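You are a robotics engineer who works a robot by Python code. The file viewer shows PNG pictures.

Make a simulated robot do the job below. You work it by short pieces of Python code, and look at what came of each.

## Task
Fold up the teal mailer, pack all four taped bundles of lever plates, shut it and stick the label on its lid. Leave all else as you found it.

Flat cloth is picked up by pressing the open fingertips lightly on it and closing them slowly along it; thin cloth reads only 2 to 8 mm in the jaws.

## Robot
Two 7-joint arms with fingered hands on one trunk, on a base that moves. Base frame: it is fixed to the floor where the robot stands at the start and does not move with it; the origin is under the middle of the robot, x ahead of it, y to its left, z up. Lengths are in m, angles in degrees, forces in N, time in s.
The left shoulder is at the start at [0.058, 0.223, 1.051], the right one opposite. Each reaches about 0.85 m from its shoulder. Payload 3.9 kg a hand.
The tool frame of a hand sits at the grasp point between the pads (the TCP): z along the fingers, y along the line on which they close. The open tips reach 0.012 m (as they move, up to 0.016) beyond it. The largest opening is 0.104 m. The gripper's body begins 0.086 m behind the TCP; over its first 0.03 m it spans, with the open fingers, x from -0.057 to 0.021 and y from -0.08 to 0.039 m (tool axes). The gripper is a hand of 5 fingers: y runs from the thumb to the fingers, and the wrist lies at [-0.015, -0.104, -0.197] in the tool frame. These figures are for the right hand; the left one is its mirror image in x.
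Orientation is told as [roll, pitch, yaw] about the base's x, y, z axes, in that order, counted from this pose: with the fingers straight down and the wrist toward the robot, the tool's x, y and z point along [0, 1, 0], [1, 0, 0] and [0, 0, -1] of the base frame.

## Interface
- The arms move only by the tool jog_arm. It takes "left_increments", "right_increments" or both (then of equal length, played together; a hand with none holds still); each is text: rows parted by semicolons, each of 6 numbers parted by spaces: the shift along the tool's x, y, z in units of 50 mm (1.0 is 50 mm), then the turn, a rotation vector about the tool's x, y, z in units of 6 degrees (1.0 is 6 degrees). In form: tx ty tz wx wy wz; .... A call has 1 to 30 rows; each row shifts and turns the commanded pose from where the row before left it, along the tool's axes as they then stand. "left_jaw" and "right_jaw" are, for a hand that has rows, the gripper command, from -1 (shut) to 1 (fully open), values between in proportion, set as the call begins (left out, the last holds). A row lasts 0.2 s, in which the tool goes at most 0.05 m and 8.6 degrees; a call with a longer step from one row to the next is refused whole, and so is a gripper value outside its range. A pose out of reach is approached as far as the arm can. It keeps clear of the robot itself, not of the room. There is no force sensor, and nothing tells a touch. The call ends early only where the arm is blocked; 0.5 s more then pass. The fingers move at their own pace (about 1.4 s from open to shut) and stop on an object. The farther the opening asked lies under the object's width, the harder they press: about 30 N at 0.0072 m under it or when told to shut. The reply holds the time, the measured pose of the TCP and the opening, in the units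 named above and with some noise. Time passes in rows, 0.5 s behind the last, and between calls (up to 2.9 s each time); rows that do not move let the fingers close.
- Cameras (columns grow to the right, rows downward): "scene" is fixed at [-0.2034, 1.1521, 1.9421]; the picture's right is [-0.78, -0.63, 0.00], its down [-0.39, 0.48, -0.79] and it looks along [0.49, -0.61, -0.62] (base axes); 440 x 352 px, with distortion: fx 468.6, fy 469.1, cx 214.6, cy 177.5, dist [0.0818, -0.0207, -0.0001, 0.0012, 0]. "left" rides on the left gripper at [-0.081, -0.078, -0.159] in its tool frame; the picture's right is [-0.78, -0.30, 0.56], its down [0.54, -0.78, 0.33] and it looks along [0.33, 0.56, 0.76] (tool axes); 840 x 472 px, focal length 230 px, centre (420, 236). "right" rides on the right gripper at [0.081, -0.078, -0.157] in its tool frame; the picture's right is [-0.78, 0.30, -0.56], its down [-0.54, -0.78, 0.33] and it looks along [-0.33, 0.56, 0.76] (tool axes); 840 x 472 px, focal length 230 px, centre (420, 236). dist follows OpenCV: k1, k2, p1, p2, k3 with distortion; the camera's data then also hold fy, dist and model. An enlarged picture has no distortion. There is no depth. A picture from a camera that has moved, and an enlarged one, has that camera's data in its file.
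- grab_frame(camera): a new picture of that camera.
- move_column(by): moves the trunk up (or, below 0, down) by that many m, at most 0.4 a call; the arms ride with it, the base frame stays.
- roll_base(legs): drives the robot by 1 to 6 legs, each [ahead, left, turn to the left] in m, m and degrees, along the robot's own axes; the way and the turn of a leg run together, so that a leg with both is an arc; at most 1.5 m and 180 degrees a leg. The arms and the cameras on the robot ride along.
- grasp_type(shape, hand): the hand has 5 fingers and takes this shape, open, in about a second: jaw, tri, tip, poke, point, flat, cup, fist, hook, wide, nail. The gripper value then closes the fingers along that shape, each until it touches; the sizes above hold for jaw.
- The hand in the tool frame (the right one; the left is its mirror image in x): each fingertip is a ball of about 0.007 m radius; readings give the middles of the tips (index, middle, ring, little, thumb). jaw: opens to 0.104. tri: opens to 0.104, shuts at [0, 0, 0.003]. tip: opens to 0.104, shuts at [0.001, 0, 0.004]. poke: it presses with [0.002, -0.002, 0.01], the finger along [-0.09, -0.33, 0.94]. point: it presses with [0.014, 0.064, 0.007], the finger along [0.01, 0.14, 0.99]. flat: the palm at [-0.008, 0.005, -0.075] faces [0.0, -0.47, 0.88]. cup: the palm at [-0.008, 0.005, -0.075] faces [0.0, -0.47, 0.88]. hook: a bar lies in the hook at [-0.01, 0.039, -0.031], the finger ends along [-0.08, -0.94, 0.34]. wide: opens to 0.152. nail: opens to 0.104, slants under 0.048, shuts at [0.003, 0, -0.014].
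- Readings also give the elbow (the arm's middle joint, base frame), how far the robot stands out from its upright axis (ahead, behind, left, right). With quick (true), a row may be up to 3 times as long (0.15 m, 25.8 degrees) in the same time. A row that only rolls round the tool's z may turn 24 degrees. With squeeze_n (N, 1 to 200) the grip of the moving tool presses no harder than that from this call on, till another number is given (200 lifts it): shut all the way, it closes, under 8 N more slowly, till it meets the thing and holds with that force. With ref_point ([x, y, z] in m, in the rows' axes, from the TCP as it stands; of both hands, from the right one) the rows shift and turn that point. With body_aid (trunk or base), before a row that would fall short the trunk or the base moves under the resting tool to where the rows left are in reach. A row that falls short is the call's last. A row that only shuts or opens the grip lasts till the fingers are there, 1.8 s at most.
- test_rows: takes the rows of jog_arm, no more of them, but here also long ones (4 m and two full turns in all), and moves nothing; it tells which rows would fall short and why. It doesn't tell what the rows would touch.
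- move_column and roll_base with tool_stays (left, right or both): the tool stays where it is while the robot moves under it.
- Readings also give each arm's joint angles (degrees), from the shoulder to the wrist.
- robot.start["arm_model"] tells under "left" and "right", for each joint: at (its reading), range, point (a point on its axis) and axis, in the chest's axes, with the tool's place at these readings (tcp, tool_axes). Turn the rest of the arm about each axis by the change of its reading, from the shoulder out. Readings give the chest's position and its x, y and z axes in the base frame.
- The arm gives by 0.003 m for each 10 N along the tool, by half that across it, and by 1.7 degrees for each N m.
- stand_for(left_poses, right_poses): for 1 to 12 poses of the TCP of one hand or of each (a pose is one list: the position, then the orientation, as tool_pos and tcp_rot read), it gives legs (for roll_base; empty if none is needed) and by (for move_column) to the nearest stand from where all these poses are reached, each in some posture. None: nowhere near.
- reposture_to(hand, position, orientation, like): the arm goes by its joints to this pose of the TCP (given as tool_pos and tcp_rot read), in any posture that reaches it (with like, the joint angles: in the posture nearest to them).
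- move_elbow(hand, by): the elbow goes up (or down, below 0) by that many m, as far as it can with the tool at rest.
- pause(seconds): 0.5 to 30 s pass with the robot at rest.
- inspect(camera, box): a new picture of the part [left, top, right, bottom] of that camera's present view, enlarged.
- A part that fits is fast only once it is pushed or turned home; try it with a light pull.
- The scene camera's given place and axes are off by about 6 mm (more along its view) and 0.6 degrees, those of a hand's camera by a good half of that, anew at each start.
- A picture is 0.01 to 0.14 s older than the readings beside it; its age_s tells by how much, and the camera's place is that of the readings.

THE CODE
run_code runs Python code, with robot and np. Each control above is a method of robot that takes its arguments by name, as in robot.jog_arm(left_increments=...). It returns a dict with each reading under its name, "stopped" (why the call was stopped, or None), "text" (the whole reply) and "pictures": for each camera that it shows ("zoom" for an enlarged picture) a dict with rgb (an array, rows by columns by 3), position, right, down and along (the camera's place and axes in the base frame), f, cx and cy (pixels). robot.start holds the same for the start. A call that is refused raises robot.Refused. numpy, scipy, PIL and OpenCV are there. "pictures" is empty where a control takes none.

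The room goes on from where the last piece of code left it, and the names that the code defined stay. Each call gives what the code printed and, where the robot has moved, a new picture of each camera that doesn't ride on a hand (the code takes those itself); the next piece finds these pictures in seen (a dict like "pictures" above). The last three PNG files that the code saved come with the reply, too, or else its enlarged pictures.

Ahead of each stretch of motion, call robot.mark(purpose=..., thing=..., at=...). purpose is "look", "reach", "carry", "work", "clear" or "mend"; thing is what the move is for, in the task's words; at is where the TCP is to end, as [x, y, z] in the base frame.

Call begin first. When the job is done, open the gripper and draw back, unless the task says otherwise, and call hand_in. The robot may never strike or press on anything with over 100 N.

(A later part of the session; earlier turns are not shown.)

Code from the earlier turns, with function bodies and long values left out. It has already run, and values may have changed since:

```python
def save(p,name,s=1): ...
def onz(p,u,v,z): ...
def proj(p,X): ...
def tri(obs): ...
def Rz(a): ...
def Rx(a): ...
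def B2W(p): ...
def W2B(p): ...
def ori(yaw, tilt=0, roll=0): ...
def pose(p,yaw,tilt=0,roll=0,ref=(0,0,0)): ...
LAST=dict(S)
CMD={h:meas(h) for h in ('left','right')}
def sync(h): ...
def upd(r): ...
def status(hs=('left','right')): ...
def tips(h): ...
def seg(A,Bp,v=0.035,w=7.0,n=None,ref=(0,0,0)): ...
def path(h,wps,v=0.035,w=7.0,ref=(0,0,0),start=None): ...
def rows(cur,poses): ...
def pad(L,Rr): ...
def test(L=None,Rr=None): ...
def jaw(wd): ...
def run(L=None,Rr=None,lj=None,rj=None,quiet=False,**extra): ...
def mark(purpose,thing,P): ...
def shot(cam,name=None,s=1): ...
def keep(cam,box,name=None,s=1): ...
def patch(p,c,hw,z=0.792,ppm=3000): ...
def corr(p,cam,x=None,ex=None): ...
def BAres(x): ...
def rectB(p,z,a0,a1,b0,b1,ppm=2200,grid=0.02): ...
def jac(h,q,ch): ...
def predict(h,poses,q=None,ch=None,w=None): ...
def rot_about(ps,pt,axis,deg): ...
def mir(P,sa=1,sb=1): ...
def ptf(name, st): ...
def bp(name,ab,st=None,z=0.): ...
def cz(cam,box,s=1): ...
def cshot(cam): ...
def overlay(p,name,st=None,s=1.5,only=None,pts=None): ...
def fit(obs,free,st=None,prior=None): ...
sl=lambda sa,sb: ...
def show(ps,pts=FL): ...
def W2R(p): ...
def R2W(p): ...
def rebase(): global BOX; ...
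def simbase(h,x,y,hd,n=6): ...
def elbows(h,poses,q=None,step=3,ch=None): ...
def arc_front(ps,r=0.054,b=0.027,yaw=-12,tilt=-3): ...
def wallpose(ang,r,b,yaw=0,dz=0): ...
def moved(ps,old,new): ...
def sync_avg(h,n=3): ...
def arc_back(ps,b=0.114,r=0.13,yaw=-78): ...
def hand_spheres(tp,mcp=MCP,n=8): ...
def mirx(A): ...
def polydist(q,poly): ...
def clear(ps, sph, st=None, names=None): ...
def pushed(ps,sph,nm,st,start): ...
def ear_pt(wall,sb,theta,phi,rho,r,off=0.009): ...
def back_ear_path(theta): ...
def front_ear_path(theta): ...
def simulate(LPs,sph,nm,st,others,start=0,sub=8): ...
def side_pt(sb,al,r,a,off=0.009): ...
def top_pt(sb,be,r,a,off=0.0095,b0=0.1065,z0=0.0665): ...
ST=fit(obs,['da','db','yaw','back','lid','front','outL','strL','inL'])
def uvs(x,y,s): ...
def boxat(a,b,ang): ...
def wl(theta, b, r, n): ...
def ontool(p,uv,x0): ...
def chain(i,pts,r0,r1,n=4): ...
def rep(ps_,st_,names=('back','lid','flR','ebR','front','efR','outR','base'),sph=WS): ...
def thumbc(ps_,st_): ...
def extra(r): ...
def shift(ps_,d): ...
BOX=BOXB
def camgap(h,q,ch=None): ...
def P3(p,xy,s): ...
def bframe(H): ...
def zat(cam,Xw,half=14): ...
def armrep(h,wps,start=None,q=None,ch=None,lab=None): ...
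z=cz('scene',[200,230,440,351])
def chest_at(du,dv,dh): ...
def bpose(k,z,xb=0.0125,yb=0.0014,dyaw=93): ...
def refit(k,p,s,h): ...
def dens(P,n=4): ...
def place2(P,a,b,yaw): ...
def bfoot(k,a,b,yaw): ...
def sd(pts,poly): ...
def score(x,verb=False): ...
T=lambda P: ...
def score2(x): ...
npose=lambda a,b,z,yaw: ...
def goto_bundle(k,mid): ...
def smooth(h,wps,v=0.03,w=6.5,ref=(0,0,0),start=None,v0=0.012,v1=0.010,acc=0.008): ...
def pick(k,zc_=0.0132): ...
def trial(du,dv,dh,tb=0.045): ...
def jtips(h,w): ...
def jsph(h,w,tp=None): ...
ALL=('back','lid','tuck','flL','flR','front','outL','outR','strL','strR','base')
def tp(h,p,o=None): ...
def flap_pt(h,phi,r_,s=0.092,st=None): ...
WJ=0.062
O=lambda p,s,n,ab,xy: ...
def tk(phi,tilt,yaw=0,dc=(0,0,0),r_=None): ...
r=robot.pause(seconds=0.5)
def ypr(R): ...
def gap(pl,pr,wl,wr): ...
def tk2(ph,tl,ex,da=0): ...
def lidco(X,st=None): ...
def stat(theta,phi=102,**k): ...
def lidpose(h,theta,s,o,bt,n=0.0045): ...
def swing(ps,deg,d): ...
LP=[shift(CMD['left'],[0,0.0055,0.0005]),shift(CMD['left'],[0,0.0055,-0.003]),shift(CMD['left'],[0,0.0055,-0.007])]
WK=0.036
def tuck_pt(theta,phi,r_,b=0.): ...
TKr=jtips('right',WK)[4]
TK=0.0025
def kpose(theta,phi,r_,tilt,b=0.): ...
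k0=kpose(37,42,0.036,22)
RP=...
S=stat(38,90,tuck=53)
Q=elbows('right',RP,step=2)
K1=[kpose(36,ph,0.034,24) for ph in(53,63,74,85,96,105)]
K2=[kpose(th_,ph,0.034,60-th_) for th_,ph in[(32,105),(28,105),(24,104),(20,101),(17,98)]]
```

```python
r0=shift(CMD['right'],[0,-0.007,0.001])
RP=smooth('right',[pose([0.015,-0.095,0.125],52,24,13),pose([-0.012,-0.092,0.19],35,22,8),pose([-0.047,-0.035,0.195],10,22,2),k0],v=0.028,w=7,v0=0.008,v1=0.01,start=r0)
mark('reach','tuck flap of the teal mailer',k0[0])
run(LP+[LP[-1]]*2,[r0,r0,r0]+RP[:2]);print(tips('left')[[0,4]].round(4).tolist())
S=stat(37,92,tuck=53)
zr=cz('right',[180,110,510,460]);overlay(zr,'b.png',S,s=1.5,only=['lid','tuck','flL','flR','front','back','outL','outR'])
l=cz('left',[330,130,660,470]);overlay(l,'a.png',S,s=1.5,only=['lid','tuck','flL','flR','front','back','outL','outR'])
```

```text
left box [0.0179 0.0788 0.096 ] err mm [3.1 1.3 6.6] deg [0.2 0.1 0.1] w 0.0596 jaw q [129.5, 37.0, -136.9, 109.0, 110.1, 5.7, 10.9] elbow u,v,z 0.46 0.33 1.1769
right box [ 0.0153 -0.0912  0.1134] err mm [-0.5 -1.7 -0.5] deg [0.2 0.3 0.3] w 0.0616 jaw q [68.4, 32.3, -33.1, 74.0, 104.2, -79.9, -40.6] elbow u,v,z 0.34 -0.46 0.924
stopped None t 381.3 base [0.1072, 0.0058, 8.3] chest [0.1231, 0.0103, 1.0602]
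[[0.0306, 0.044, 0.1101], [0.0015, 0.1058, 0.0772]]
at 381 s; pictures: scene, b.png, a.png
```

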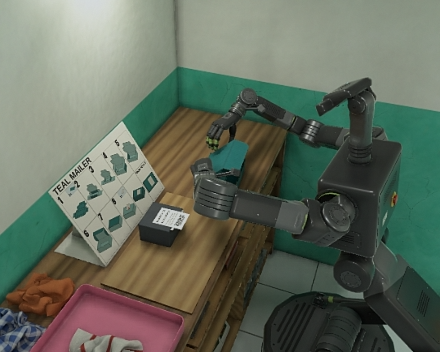

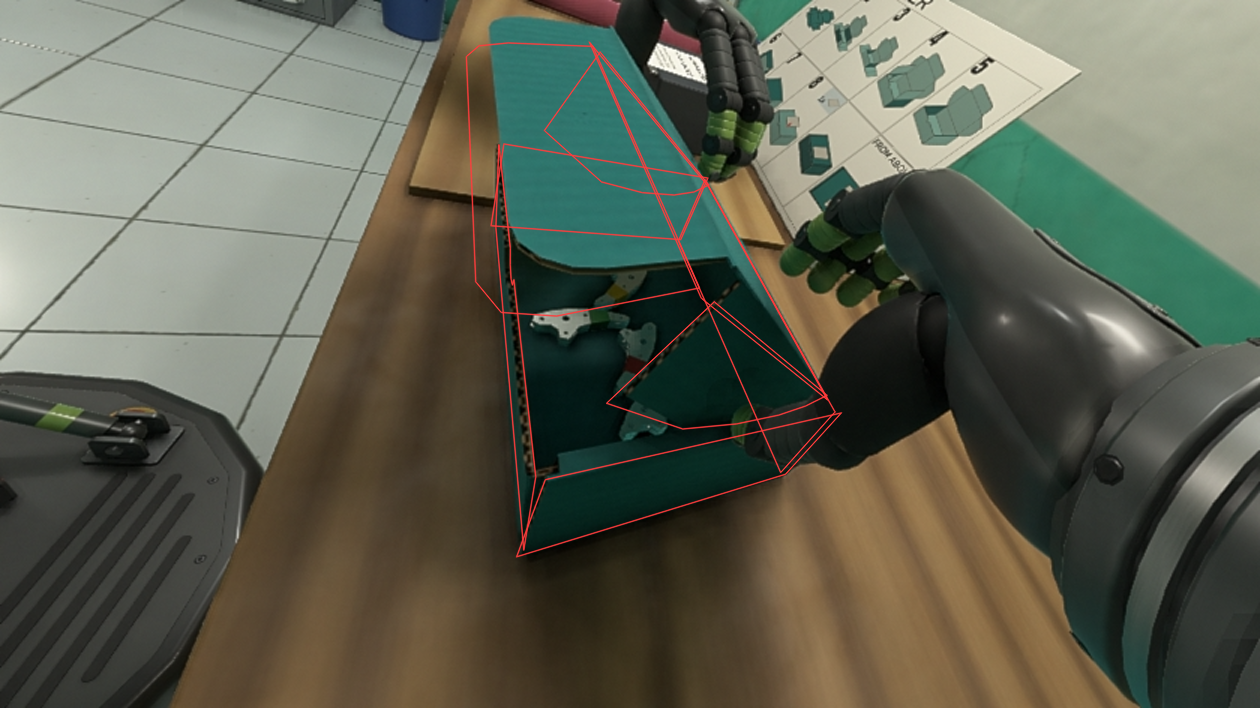

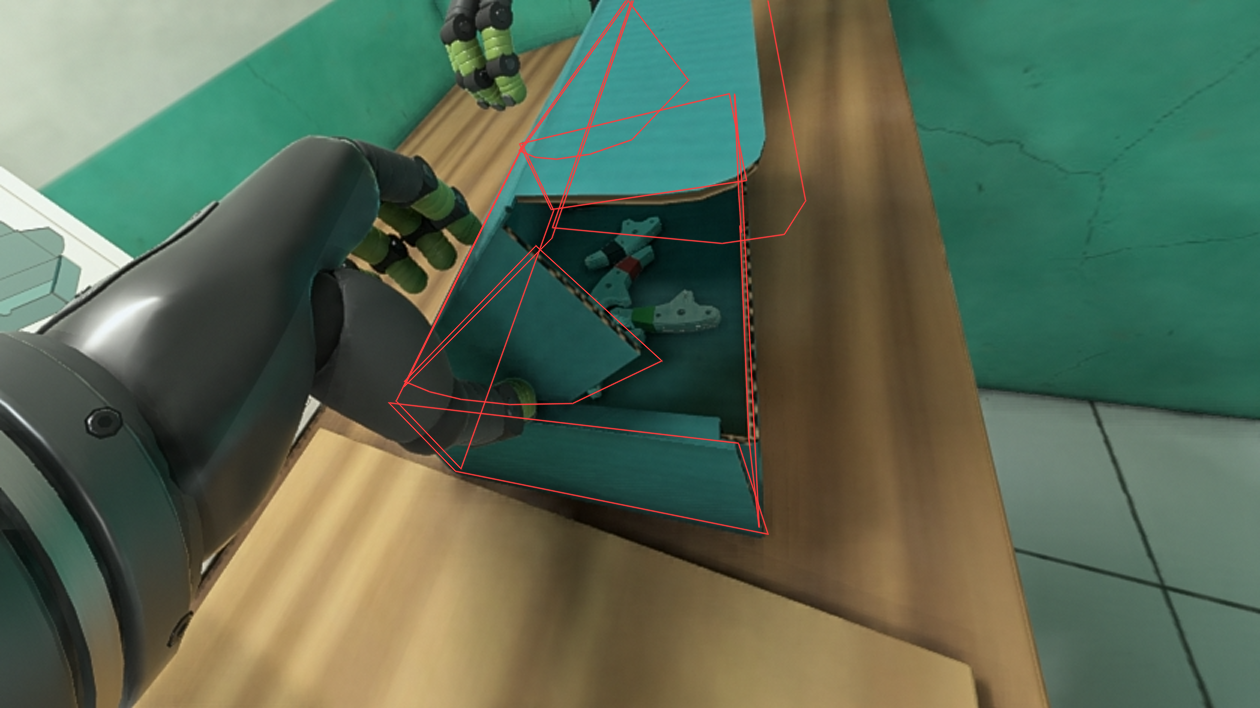

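```python
obs=[O(l,1.5,'lid',(0.27,0.0975),(508,208)),O(l,1.5,'flL',(0.246,0.1535),(640,352)),O(l,1.5,'tuck',(0.3295,0.075),(762,158)),O(l,1.5,'front',(-0.1355,0.1055),(753,441)),O(l,1.5,'base',(-0.0695,0.1085),(764,535)),
O(zr,1.5,'lid',(0.27,-0.0975),(738,270)),O(zr,1.5,'lid',(0.27,0.0975),(611,26)),O(zr,1.5,'flR',(0.246,-0.1535),(629,394)),O(zr,1.5,'tuck',(0.3295,-0.075),(513,236)),O(zr,1.5,'front',(-0.1355,-0.1055),(527,474)),O(zr,1.5,'base',(-0.0695,-0.1085),(518,556)),O(zr,1.5,'base',(0.0695,-0.1085),(786,475))]
S1=fit(obs,['da','db','yaw','front','lid','tuck','flL','flR'],stat(43,90,tuck=53));ST.update(S1);rebase();t0_=90-ST['lid'];print(t0_)
k0=kpose(t0_,42,0.036,20)
RP=smooth('right',[pose([-0.008,-0.097,0.198],36,21,8),pose([-0.042,-0.035,0.208],10,20,2),k0],v=0.028,w=7,v0=0.018,v1=0.012)
seq=[(t0_,54),(t0_-1,65),(t0_-2,76),(t0_-3,87),(t0_-4,97),(t0_-5,105)]
K1=[kpose(th_,ph,0.035,20+0.4*i) for i,(th_,ph) in enumerate(seq)]
for i,p_ in enumerate(RP): print(i,gap(CMD['left'],p_,WJ,WK),end=' ');rep(p_,ST,ALL,jsph('right',max(WK,WJ-0.012*i)))
for p_,(th_,ph) in zip(K1,seq): print(gap(CMD['left'],p_,WJ,WK),end=' ');rep(p_,stat(th_,90,tuck=ph),ALL,jsph('right',WK))
Q=elbows('right',RP+K1,step=3)
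if test(None,RP+K1):
    run(None,RP,rj=jaw(WK),quiet=True)
    mark('work','tuck flap of the teal mailer (tuck it inside the front wall)',kpose(17,98,0.034,43)[0])
    run(None,K1);status(['left']);print(tips('right').round(4))
    S=stat(seq[-1][0],90,tuck=105)
    l=cz('left',[330,80,700,450]);overlay(l,'a.png',S,s=1.5,only=['lid','tuck','flL','flR','front','back','outL','outR'])
    zr=cshot('right');overlay(zr,'b.png',S,s=1.5,only=['lid','tuck','flL','flR','front','back','outL','outR'])
```

```text
{'da': -0.0006, 'db': 0.0005, 'yaw': -0.1, 'front': 84.3, 'lid': 46.8, 'tuck': 54.3, 'flL': 86.1, 'flR': 85.4} res mm [1.4 0.3 0.8 0.4 0.8 0.3 0.7 0.9 0.7 1.  0.3 1.4]
box in room [-0.0066  0.1599  0.    ] 6.1
43.217081842051776
0 0.103 zmin 0.105 {}
1 0.113 zmin 0.132 {}
2 0.123 zmin 0.161 {}
3 0.129 zmin 0.178 {}
4 0.127 zmin 0.183 {}
5 0.12 zmin 0.186 {}
6 0.111 zmin 0.188 {}
7 0.102 zmin 0.189 {}
8 0.087 zmin 0.182 {}
9 0.071 zmin 0.168 {}
10 0.061 zmin 0.160 {'tuck': (np.float64(6.0), 4, -1)}
0.058 zmin 0.152 {'tuck': (np.float64(-1.5), 4, -1)}
0.055 zmin 0.143 {'lid': (np.float64(7.8), 1, -1), 'tuck': (np.float64(-1.5), 4, -1)}
0.053 zmin 0.134 {'lid': (np.float64(3.9), 1, -1), 'tuck': (np.float64(-1.5), 4, -1)}
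0.049 zmin 0.126 {'lid': (np.float64(1.3), 1, -1), 'tuck': (np.float64(-1.5), 4, -1)}
0.046 zmin 0.119 {'lid': (np.float64(-0.0), 1, -1), 'tuck': (np.float64(-1.5), 4, -1)}
0.043 zmin 0.113 {'lid': (np.float64(-0.3), 1, -1), 'tuck': (np.float64(-1.5), 4, -1)}
r 0 [ 69.  34. -33.  77. 103. -78. -36.] elbow uvz 0.34 -0.47 0.93 wrist 0.61 -0.43 1.06
r 3 [ 73.  42. -34.  96.  91. -72.  -9.] elbow uvz 0.31 -0.5 0.96 wrist 0.54 -0.4 1.14
r 6 [ 77.  44. -41. 118.  65. -74.  28.] elbow uvz 0.31 -0.51 0.98 wrist 0.46 -0.31 1.16
r 9 [ 82.  34. -53. 127.  42. -93.  56.] elbow uvz 0.36 -0.46 0.98 wrist 0.43 -0.21 1.14
r 12 [ 80.  32. -56. 128.  36. -94.  59.] elbow uvz 0.36 -0.46 0.97 wrist 0.42 -0.19 1.11
r 15 [ 76.  33. -59. 129.  31. -90.  60.] elbow uvz 0.35 -0.46 0.95 wrist 0.42 -0.19 1.08
r 16 [ 75.  33. -59. 128.  29. -89.  60.] elbow uvz 0.35 -0.46 0.95 wrist 0.43 -0.19 1.08
TEST: every row is in reach
right box [-0.0364  0.0011  0.136 ] err mm [-2.1  1.1  3. ] deg [-0.   0.4  0.3] w 0.0368 jaw q [75.0, 32.5, -57.9, 128.8, 29.7, -90.8, 58.9] elbow u,v,z 0.36 -0.46 0.9461
stopped None t 385.7 base [0.1072, 0.0058, 8.3] chest [0.1222, 0.0088, 1.0605]
left box [0.017  0.0793 0.0954] err mm [1.8 2.2 6. ] deg [ 0.5  0.2 -0. ] w 0.0595 jaw q [129.4, 37.0, -136.7, 108.9, 109.9, 5.4, 10.9] elbow u,v,z 0.47 0.33 1.1754
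stopped None t 385.7 base [0.1072, 0.0058, 8.3] chest [0.1222, 0.0088, 1.0605]
[[-0.0114  0.0072  0.1414]
 [-0.0117 -0.01    0.1414]
 [-0.0137 -0.0258  0.1455]
 [-0.0148 -0.0412  0.1574]
 [-0.0613  0.0007  0.1217]]
at 386 s; pictures: scene, a.png, b.png
```

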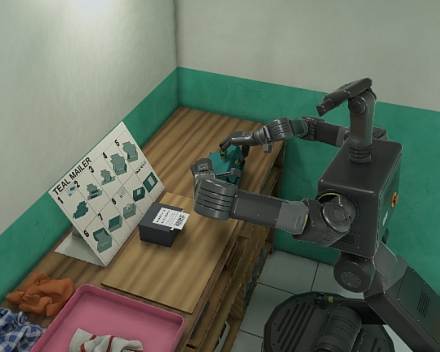

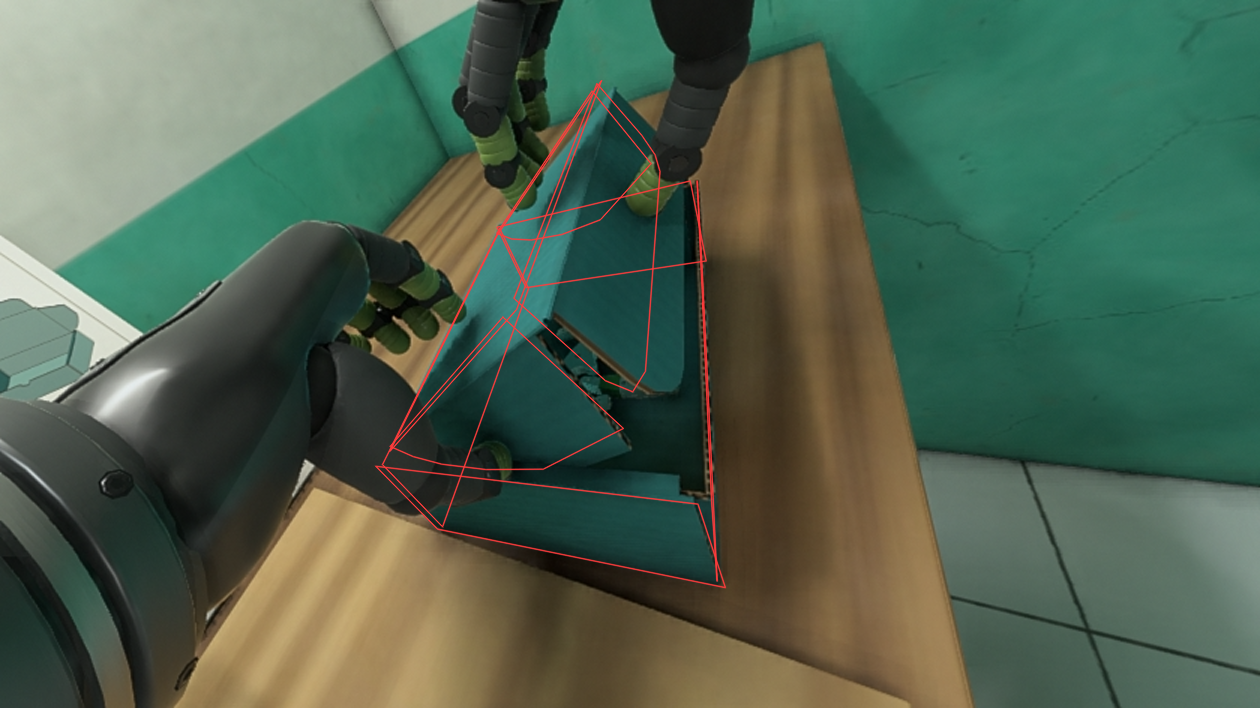

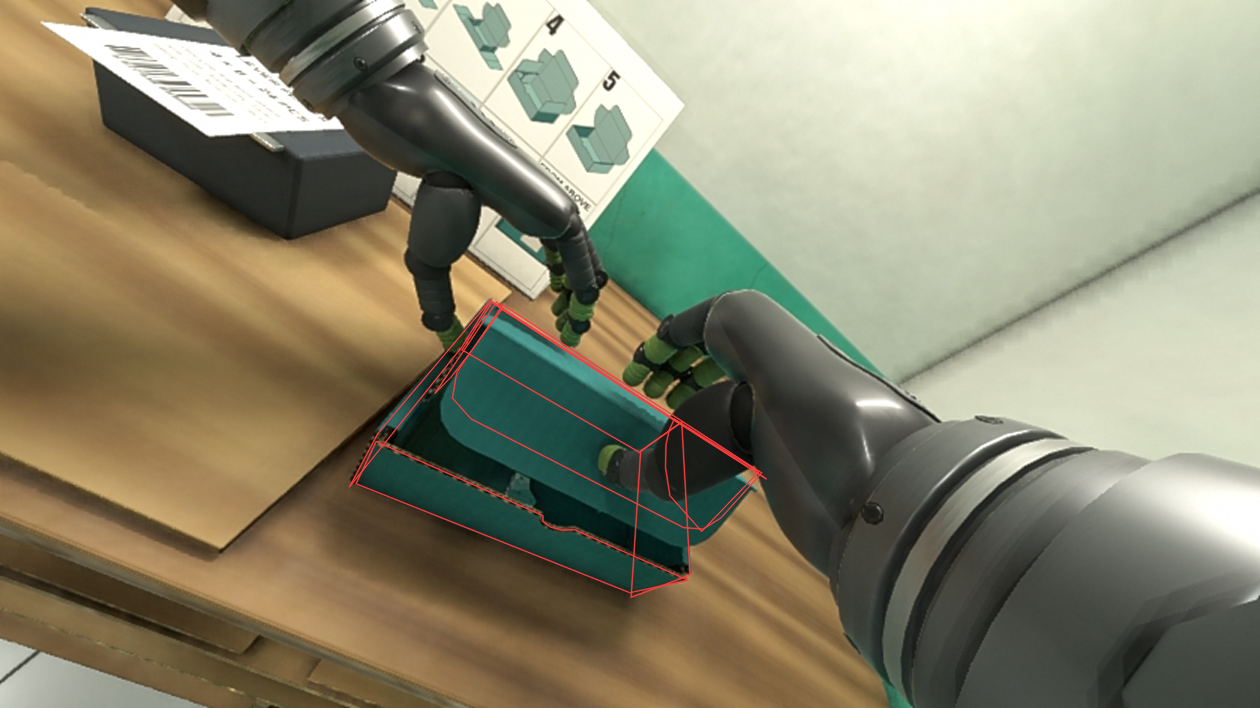

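```python
obs=[O(l,1.5,'lid',(0.27,0.0975),(548,319)),O(l,1.5,'flL',(0.246,0.1535),(630,446)),O(l,1.5,'tuck',(0.3295,0.075),(682,385)),O(l,1.5,'tuck',(0.311,0.093),(645,388)),O(l,1.5,'front',(-0.1355,0.1055),(708,497)),O(l,1.5,'front',(-0.1355,-0.1055),(694,183)),O(l,1.5,'base',(-0.0695,0.1085),(724,587)),O(l,1.5,'lid',(0.27,-0.0975),(613,90)),
O(zr,1.5,'lid',(0.27,0.0975),(486,315)),O(zr,1.5,'lid',(0.27,-0.0975),(755,491)),O(zr,1.5,'tuck',(0.3295,0.075),(457,439)),O(zr,1.5,'tuck',(0.3295,-0.075),(692,544)),O(zr,1.5,'front',(-0.1355,-0.1055),(688,574)),O(zr,1.5,'front',(-0.1355,0.1055),(374,438)),O(zr,1.5,'base',(-0.0695,-0.1085),(631,595))]
S1=fit(obs,['da','db','yaw','front','back','lid','tuck','flL'],stat(33,90,tuck=92));ST.update(S1);rebase();t1_=180-ST['back']-ST['lid'];print(t1_)
R_,t_=ptf('tuck',ST);print('thumb on tuck',((tips('right')[4]-t_)@R_).round(4),'fingers',lidco(tips('right'))[:2])
print(bp('tuck',[(0.27,0),(0.3295,0)]).round(4),bp('front',(-0.1355,0.05)).round(4))
overlay(l,'a.png',s=1.5,only=['lid','tuck','flL','flR','front','back','outL','outR'])
```

```text
{'da': -0.0007, 'db': 0.0004, 'yaw': 0.3, 'front': 86.3, 'back': 89.4, 'lid': 56.0, 'tuck': 95.2, 'flL': 88.2} res mm [2.2 1.3 2.6 1.5 0.8 1.5 0.9 0.9 2.8 2.7 0.3 8.1 1.5 1.7 1.6]
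box in room [-0.0073  0.1602  0.    ] 6.5
34.62974125402414
thumb on tuck [ 0.2982  0.0006 -0.0075] fingers [[ 0.1092  0.0069  0.0171]
 [ 0.1096 -0.0103  0.0169]]
[[-0.0402  0.      0.1426]
 [-0.0695  0.      0.0908]] [-0.0725  0.05    0.0672]
at 386 s; pictures: a.png
```

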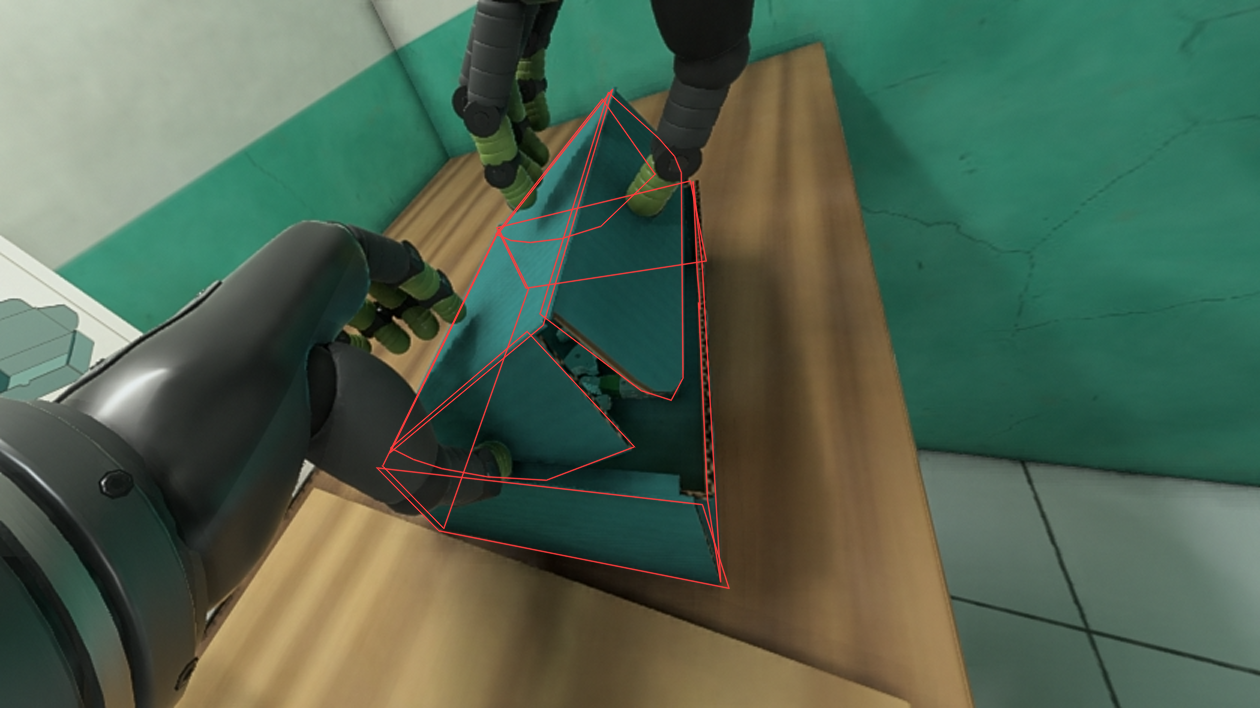

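```python
TKr=np.array(LAST['right_fingertips'][4])
seq=[(33,101,22),(30.5,105,22),(27.5,107,22),(24.5,107,22),(21.5,105,25),(18,102,28),(14.5,99,31)]
K2=[shift(pose(bp('tuck',(0.27+0.029,0),stat(th_,90,tuck=ph),z=-0.0078),0,tl,0,TKr),[0.002,-0.001,-0.002]) for th_,ph,tl in seq]
print([W2B(P+R@TKr).round(4).tolist() for P,R in K2],W2B(CMD['right'][0]+CMD['right'][1]@TKr))
if test(None,K2):
    run(None,K2[:3]);print(tips('right')[[0,4]].round(4))
    S=stat(27.5,90,tuck=107)
    l=cz('left',[400,150,640,400]);overlay(l,'a.png',S,s=1.5,only=['lid','tuck','flL','front','outL'])
    zr=cz('right',[220,180,520,410]);overlay(zr,'b.png',S,s=1.5,only=['lid','tuck','front'])
```

```text
[[-0.0591, -0.001, 0.1136], [-0.0593, -0.001, 0.1068], [-0.0604, -0.001, 0.0995], [-0.0621, -0.001, 0.0925], [-0.0644, -0.001, 0.0858], [-0.0669, -0.001, 0.078], [-0.069, -0.001, 0.0699]] [-0.0584 -0.0004  0.1185]
TEST: every row is in reach
right box [-0.0385 -0.001   0.1168] err mm [-2.9 -0.3  2.9] deg [ 0.   0.3 -0.1] w 0.0368 jaw q [72.4, 33.4, -59.2, 129.4, 26.8, -89.1, 59.4] elbow u,v,z 0.35 -0.46 0.9356
stopped None t 387.0 base [0.1073, 0.0058, 8.3] chest [0.1226, 0.0083, 1.0605]
[[-0.0134  0.0049  0.1223]
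 [-0.0614 -0.002   0.1051]]
at 387 s; pictures: scene, a.png, b.png
```

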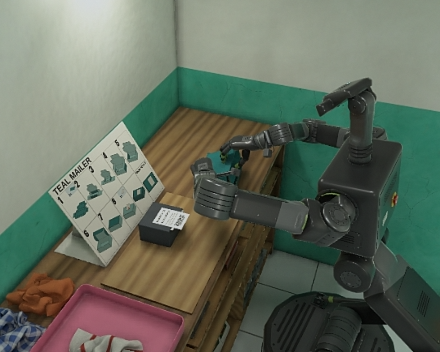

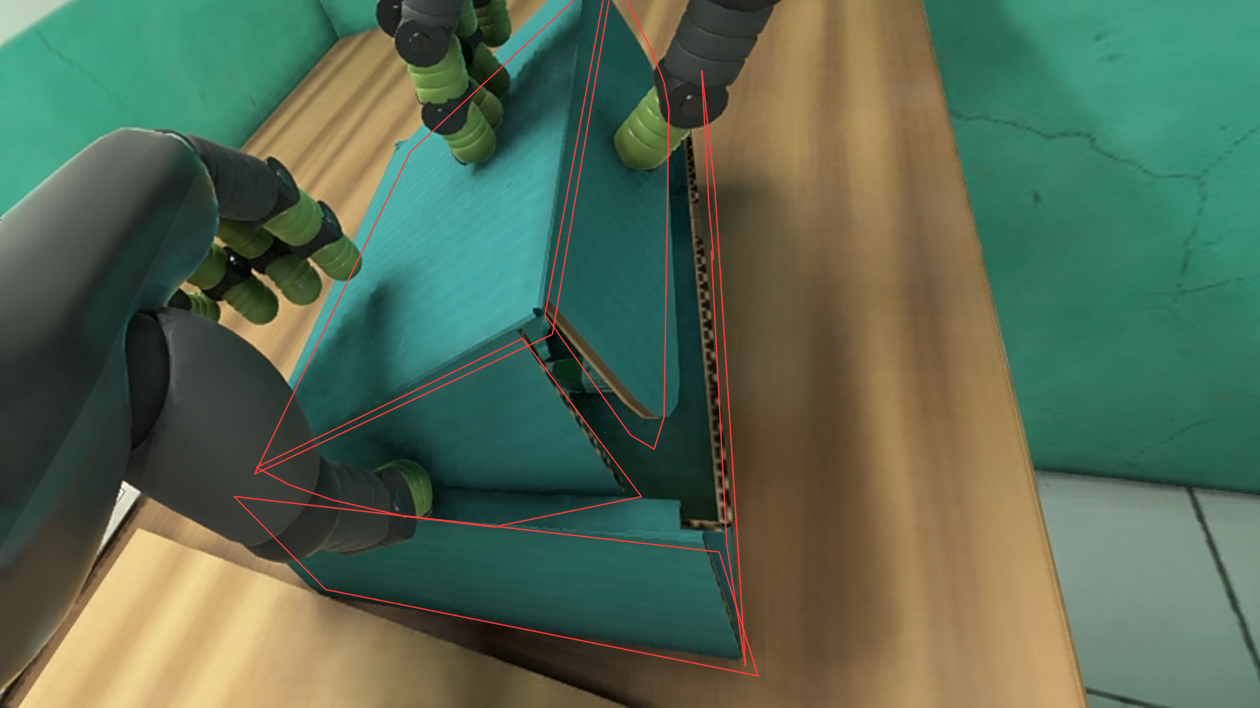

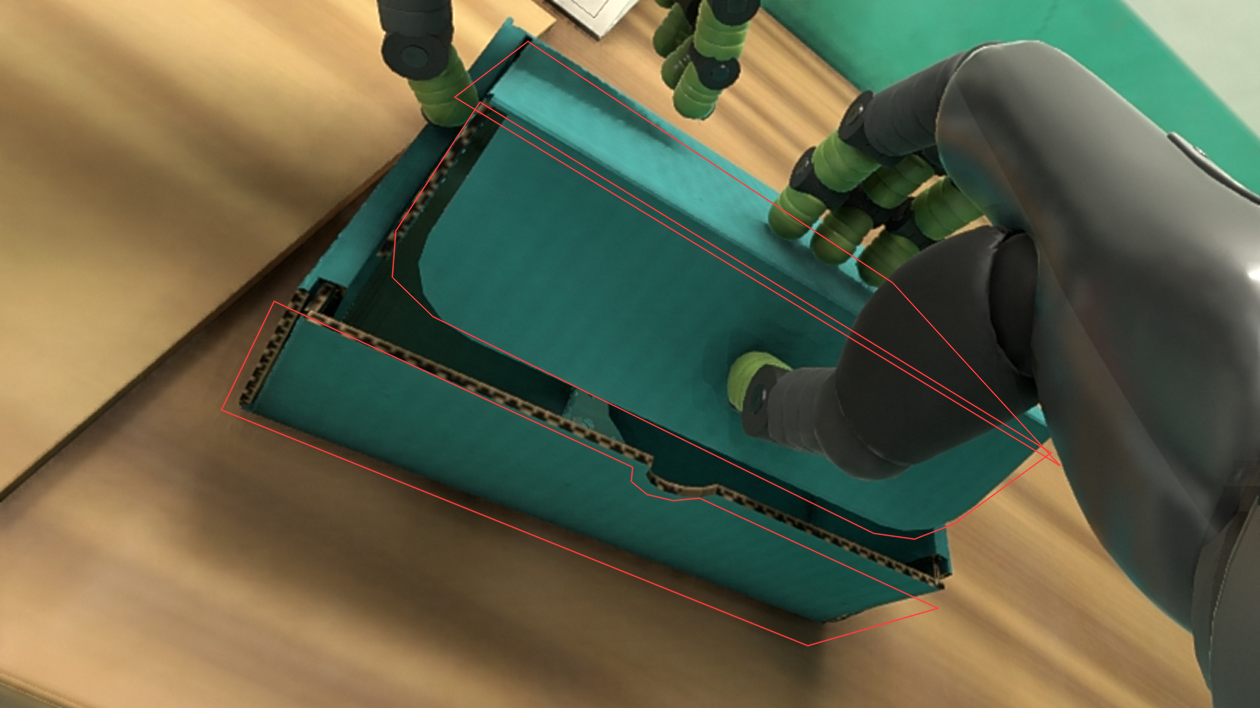

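```python
obs=[O(l,1.5,'lid',(0.27,0.0975),(538,313)),O(l,1.5,'tuck',(0.3295,0.075),(678,398)),O(l,1.5,'tuck',(0.311,0.093),(640,408)),O(l,1.5,'front',(-0.1355,0.1055),(725,525)),O(l,1.5,'base',(-0.0695,0.1085),(743,660)),O(l,1.5,'back',(0.1345,-0.1055),(398,145)),
O(zr,1.5,'lid',(0.27,0.0975),(492,97)),O(zr,1.5,'lid',(0.27,-0.0975),(1050,437)),O(zr,1.5,'tuck',(0.3295,0.075),(445,322)),O(zr,1.5,'tuck',(0.3295,-0.075),(885,524)),O(zr,1.5,'front',(-0.1355,-0.1055),(942,586)),O(zr,1.5,'front',(-0.1355,0.1055),(302,311)),O(zr,1.5,'base',(-0.0695,-0.1085),(822,624)),O(zr,1.5,'base',(-0.0695,0.1085),(246,409)),O(zr,1.5,'front',(-0.1355,0.011),(652,460)),O(zr,1.5,'front',(-0.1355,-0.011),(718,490))]
S1=fit(obs,['da','db','yaw','front','lid','tuck'],stat(28,90,tuck=98));ST.update(S1);rebase();t1_=180-ST['back']-ST['lid'];print(t1_)
R_,t_=ptf('tuck',ST);print('thumb on tuck',((tips('right')[4]-t_)@R_).round(4),'fingers',lidco(tips('right'))[:2],tips('right')[4].round(4),tips('left')[4].round(4))
print(bp('tuck',[(0.27,0),(0.3295,0)]).round(4),bp('front',(-0.1355,0.05)).round(4))
overlay(l,'a.png',s=1.5,only=['lid','tuck','flL','front','outL']);overlay(zr,'b.png',s=1.5,only=['lid','tuck','front'])
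```

```text
{'da': 0.0063, 'db': -0.0021, 'yaw': 2.2, 'front': 84.5, 'lid': 62.1, 'tuck': 100.8} res mm [0.6 1.2 1.4 0.6 1.4 0.7 2.5 3.7 1.9 1.4 1.  1.2 1.4 4.1 0.4 0.8]
box in room [-0.0009  0.1588  0.    ] 8.7
27.926171113863923
thumb on tuck [ 0.2987  0.0027 -0.0106] fingers [[ 0.1048  0.0078  0.0091]
 [ 0.1058 -0.0094  0.0085]] [-0.0676  0.0027  0.1051] [-0.0003  0.1078  0.0771]
[[-0.049   0.      0.1293]
 [-0.0666  0.      0.0725]] [-0.0745  0.05    0.0671]
at 387 s; pictures: a.png, b.png
```

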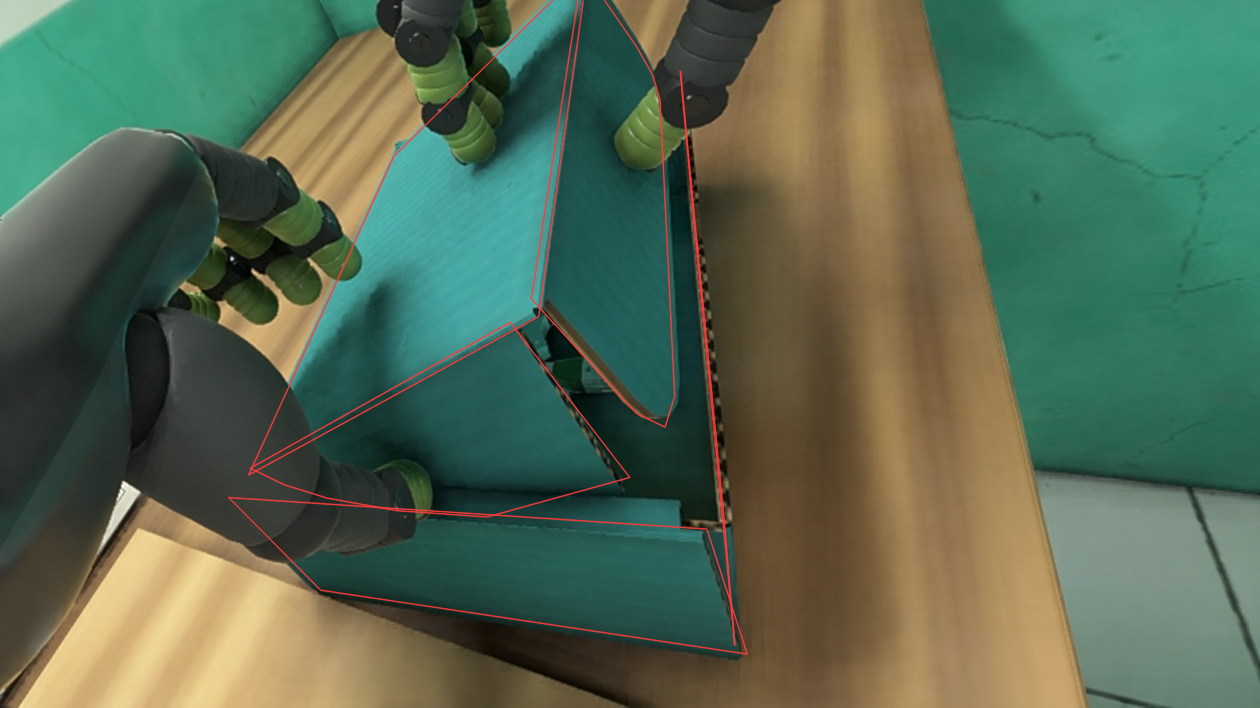

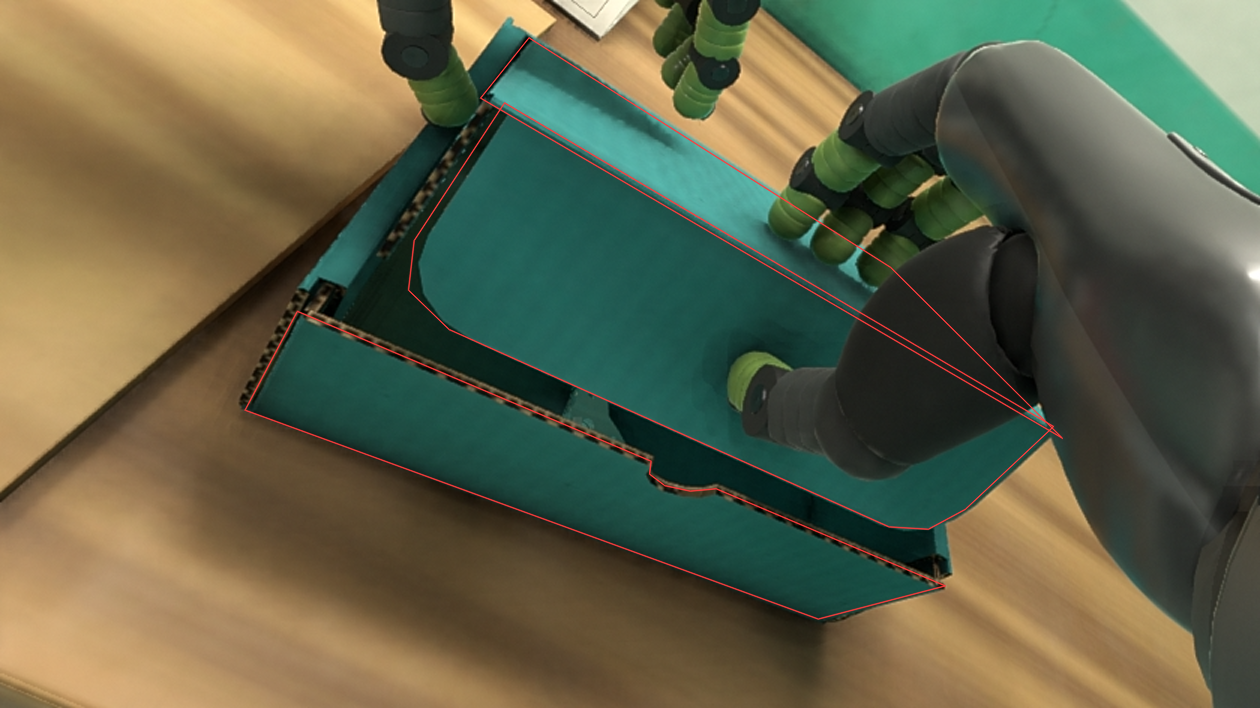

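```python
Hh=B2W([0.0684,0,0.0656]);axb=Rz(BOX['ang'])@np.array([0,1,0.])
c0=CMD['right']
RP=[swing(c0,d,[x,0,0]) for d,x in[(1.5,0.0015),(3.5,0.002),(6,0.002),(8.5,0.001)]]
if test(None,RP):
    run(None,RP);print(tips('right')[[0,4]].round(4))
    S=stat(19.5,90,tuck=100)
    l=cz('left',[400,150,640,400]);overlay(l,'a.png',S,s=1.5,only=['lid','tuck','flL','front','outL'])
    zr=cz('right',[220,180,520,410]);overlay(zr,'b.png',S,s=1.5,only=['lid','tuck','front'])
```

```text
TEST: every row is in reach
right box [-0.0492  0.0023  0.0984] err mm [-2.4 -0.7  1.3] deg [-0.1  0.2  0.2] w 0.0369 jaw q [65.2, 37.0, -62.5, 134.1, 11.7, -82.4, 62.6] elbow u,v,z 0.32 -0.47 0.91
stopped None t 388.4 base [0.1072, 0.0058, 8.3] chest [0.1232, 0.0089, 1.0593]
[[-0.025   0.0075  0.1076]
 [-0.0695  0.0035  0.0835]]
at 388 s; pictures: scene, a.png, b.png
```

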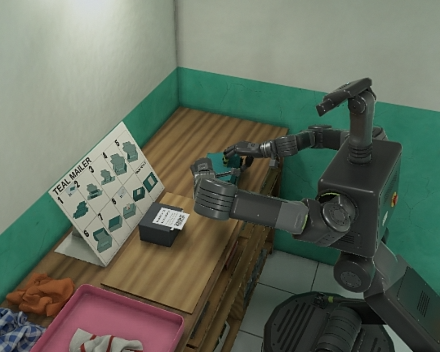

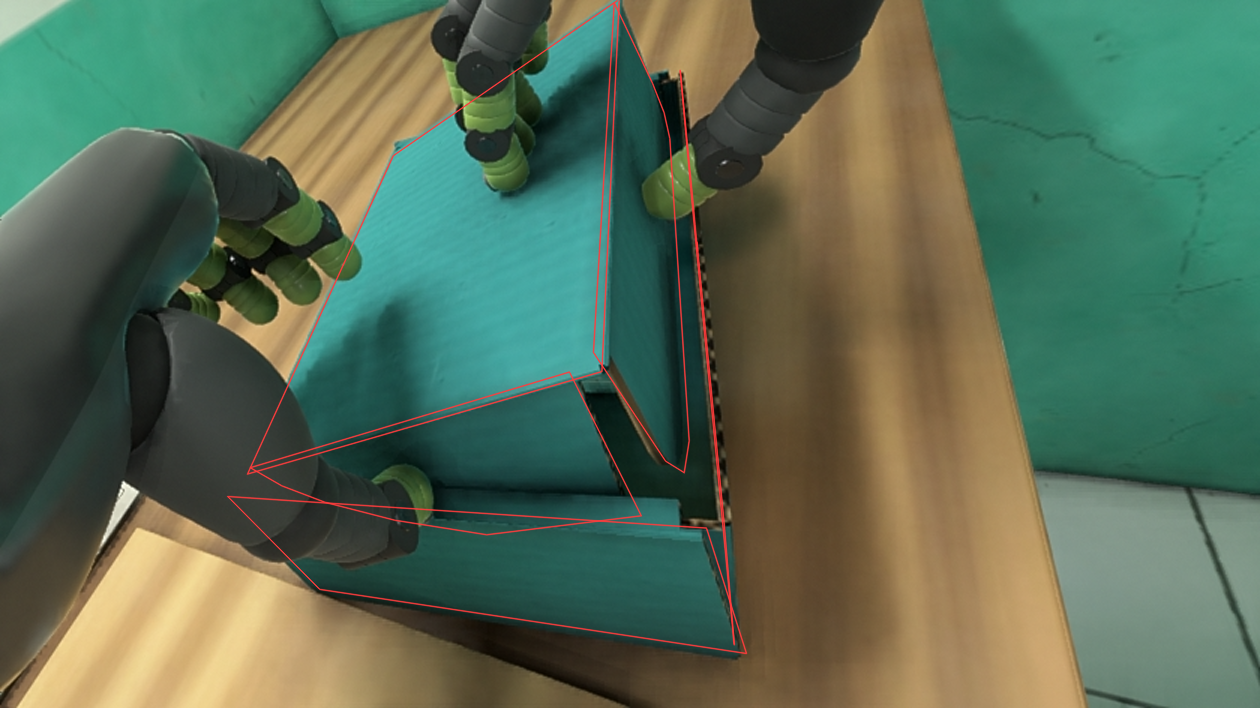

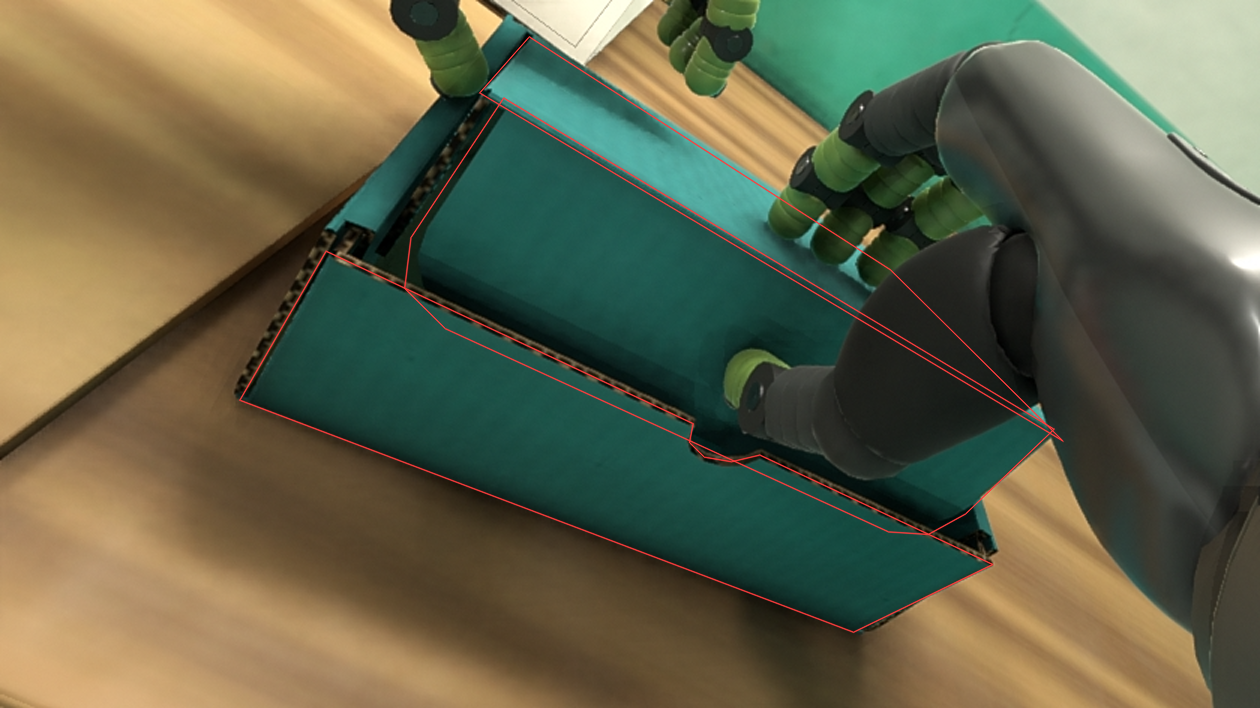

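```python
import inspect as _i, time
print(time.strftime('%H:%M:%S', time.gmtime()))
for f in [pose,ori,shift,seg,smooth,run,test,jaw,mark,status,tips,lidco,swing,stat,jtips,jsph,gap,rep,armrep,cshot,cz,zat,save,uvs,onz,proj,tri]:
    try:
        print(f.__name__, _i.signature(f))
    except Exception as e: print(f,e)
status('left'); status('right')
z=cz('scene',[170,110,260,215]); save(z,'z.png',2.3)
l=cshot('left'); save(l,'l.png',1.5)
r=cshot('right'); save(r,'r.png',1.5)
print(ST,BOX)
```

```text
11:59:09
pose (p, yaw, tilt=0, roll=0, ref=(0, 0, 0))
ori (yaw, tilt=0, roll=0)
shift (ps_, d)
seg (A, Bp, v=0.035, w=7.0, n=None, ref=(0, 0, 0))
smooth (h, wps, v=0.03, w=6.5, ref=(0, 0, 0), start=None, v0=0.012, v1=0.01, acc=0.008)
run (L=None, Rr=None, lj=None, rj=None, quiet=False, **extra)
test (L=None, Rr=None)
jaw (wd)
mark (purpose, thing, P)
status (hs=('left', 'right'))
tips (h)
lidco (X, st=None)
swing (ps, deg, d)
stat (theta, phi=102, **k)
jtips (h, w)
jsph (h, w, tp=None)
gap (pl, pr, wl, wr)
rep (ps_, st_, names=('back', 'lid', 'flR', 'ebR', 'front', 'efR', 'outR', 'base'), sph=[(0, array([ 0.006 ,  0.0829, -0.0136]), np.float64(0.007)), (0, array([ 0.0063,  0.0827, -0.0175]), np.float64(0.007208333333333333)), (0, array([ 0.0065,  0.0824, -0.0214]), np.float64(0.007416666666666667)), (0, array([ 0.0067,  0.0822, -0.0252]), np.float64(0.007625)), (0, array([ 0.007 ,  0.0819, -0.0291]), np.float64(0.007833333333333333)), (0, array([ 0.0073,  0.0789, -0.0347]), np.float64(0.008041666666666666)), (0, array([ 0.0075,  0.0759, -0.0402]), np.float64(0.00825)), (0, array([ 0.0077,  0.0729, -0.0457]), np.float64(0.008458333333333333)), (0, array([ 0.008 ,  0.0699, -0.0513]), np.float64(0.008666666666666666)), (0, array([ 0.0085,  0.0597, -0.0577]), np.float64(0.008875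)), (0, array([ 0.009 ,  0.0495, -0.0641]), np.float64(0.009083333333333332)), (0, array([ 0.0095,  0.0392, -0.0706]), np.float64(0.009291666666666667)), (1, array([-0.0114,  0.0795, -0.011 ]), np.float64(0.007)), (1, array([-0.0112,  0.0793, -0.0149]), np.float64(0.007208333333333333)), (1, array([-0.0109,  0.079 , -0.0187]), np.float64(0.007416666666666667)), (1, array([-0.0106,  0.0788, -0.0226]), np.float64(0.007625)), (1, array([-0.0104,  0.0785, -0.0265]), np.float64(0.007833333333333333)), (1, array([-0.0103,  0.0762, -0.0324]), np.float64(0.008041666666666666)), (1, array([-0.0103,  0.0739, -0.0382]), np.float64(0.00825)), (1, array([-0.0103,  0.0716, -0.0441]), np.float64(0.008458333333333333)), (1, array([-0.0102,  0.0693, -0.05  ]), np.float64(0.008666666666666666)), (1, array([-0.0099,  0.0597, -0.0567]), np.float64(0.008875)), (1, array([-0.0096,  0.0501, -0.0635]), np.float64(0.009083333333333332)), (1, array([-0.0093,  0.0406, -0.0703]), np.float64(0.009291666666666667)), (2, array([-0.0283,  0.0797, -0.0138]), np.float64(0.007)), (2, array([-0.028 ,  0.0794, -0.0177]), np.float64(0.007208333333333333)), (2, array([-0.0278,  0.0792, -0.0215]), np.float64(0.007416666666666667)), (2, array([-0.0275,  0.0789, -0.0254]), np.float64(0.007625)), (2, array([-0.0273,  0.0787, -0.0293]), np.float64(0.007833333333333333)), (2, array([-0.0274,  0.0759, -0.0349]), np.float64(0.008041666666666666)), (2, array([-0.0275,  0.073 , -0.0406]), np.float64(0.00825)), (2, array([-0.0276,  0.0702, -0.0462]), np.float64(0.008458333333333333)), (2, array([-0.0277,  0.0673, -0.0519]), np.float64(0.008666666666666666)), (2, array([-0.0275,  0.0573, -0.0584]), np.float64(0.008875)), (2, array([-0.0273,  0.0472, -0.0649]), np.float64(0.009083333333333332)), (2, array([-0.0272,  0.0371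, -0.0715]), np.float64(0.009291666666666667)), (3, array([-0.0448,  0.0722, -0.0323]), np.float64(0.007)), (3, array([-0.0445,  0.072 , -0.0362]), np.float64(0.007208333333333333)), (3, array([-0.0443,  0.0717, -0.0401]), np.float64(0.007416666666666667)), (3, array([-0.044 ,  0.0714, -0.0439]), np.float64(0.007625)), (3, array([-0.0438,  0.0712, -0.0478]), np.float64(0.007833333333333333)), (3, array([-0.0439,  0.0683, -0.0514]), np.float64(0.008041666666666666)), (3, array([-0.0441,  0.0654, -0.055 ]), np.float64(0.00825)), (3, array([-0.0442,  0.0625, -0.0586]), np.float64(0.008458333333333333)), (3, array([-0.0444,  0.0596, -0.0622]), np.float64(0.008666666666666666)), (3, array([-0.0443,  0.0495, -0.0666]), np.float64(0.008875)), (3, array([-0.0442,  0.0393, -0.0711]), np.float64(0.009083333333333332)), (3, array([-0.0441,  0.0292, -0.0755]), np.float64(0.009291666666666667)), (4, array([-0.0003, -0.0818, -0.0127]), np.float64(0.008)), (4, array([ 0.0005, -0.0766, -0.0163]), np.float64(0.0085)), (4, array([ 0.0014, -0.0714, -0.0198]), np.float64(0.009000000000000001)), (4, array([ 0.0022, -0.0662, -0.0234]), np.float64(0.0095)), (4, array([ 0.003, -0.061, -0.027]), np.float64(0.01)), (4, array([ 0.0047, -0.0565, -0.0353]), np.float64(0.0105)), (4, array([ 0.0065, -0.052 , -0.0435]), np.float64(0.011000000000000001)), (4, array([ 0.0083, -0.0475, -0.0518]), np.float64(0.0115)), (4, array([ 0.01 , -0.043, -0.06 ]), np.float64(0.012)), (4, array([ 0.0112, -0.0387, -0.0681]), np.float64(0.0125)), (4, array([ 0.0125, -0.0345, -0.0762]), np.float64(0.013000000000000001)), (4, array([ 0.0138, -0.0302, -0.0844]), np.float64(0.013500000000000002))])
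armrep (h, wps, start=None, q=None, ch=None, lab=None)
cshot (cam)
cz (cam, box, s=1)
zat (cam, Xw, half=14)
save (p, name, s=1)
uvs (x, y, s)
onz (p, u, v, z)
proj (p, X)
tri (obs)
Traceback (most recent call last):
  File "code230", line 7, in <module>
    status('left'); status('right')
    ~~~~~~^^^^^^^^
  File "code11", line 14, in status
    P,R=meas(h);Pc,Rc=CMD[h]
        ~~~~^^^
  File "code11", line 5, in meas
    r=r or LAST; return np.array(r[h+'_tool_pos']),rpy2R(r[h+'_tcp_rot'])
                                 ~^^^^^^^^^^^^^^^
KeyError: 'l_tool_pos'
at 388 s; pictures: none, as the robot has not moved
```

```python
status()
z=cz('scene',[170,110,260,215]); save(z,'z.png',2.3)
l=cshot('left'); save(l,'l.png',1.5)
r=cshot('right'); save(r,'r.png',1.5)
print(ST,BOX)
print(LAST['text'] if 'text' in LAST else LAST.keys())
```

```text
left box [0.0156 0.078  0.096 ] err mm [ 2.5 -0.2  6.6] deg [ 0.1  0.2 -0.1] w 0.0654 jaw q [129.3, 37.1, -136.5, 108.8, 109.8, 5.4, 11.0] elbow u,v,z 0.46 0.33 1.1749
right box [-0.0492  0.0023  0.0984] err mm [-2.4 -0.7  1.3] deg [-0.1  0.2  0.2] w 0.0369 jaw q [65.2, 37.0, -62.5, 134.1, 11.7, -82.4, 62.6] elbow u,v,z 0.32 -0.47 0.91
stopped None t 388.4 base [0.1072, 0.0058, 8.3] chest [0.1232, 0.0089, 1.0593]
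{'front': 84.54291147172721, 'back': 90.0, 'lid': 62.07382888613608, 'tuck': 100.75042111232482, 'ebL': 90, 'efL': 90, 'flL': 90, 'outL': 90, 'strL': 90, 'inL': 90, 'ebR': 90, 'efR': 90, 'flR': 90, 'outR': 90, 'strR': 90, 'inR': 90, 'da': 0.0, 'db': 0.0, 'dz': 0, 'yaw': 0.0, 'pitch': 0, 'roll': 0} {'c': array([0.6522, 0.0418, 0.8   ]), 'ang': 26.372093005068947}
time_s: 388.4
left_tool_pos: [0.6315, 0.1186, 0.896]
left_tcp_rot: [-14.1, -25.2, -36.2]
left_gripper_width: 0.0654
left_shape: jaw
left_fingertips: [[-0.0062, 0.0378, 0.0039], [0.0111, 0.0381, 0.0042], [0.028, 0.0387, 0.0012], [0.0423, 0.0411, -0.0116], [-0.0001, -0.0389, 0.002]]
left_joint angles: [129.3, 37.1, -136.5, 108.8, 109.8, 5.4, 11.0]
left_elbow: [0.3426, 0.4543, 1.1749]
right_tool_pos: [0.6071, 0.022, 0.8984]
right_tcp_rot: [0.2, -30.3, 24.3]
right_gripper_width: 0.0369
right_shape: jaw
right_fingertips: [[0.006, 0.0253, 0.0042], [-0.0112, 0.0249, 0.0041], [-0.027, 0.0245, -0.0005], [-0.0424, 0.0278, -0.012], [0.0004, -0.0251, 0.0026]]
right_joint angles: [65.2, 37.0, -62.5, 134.1, 11.7, -82.4, 62.6]
right_elbow: [0.4479, -0.3554, 0.91]
right joints allow a turn about the tool's z of: [40.0, -260.0]
trunk travel left (down, up): [-0.178, 0.213]
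robot x, y, heading: [0.1072, 0.0058, 8.3]
stands out: [0.602, 0.423, 0.488, 0.48]
chest position: [0.1232, 0.0089, 1.0593]
chest axes: [[0.9766, 0.141, -0.1623], [-0.1428, 0.9897, 0.0002], [0.1607, 0.023, 0.9867]]
at 388 s; pictures: z.png, l.png, r.png
```

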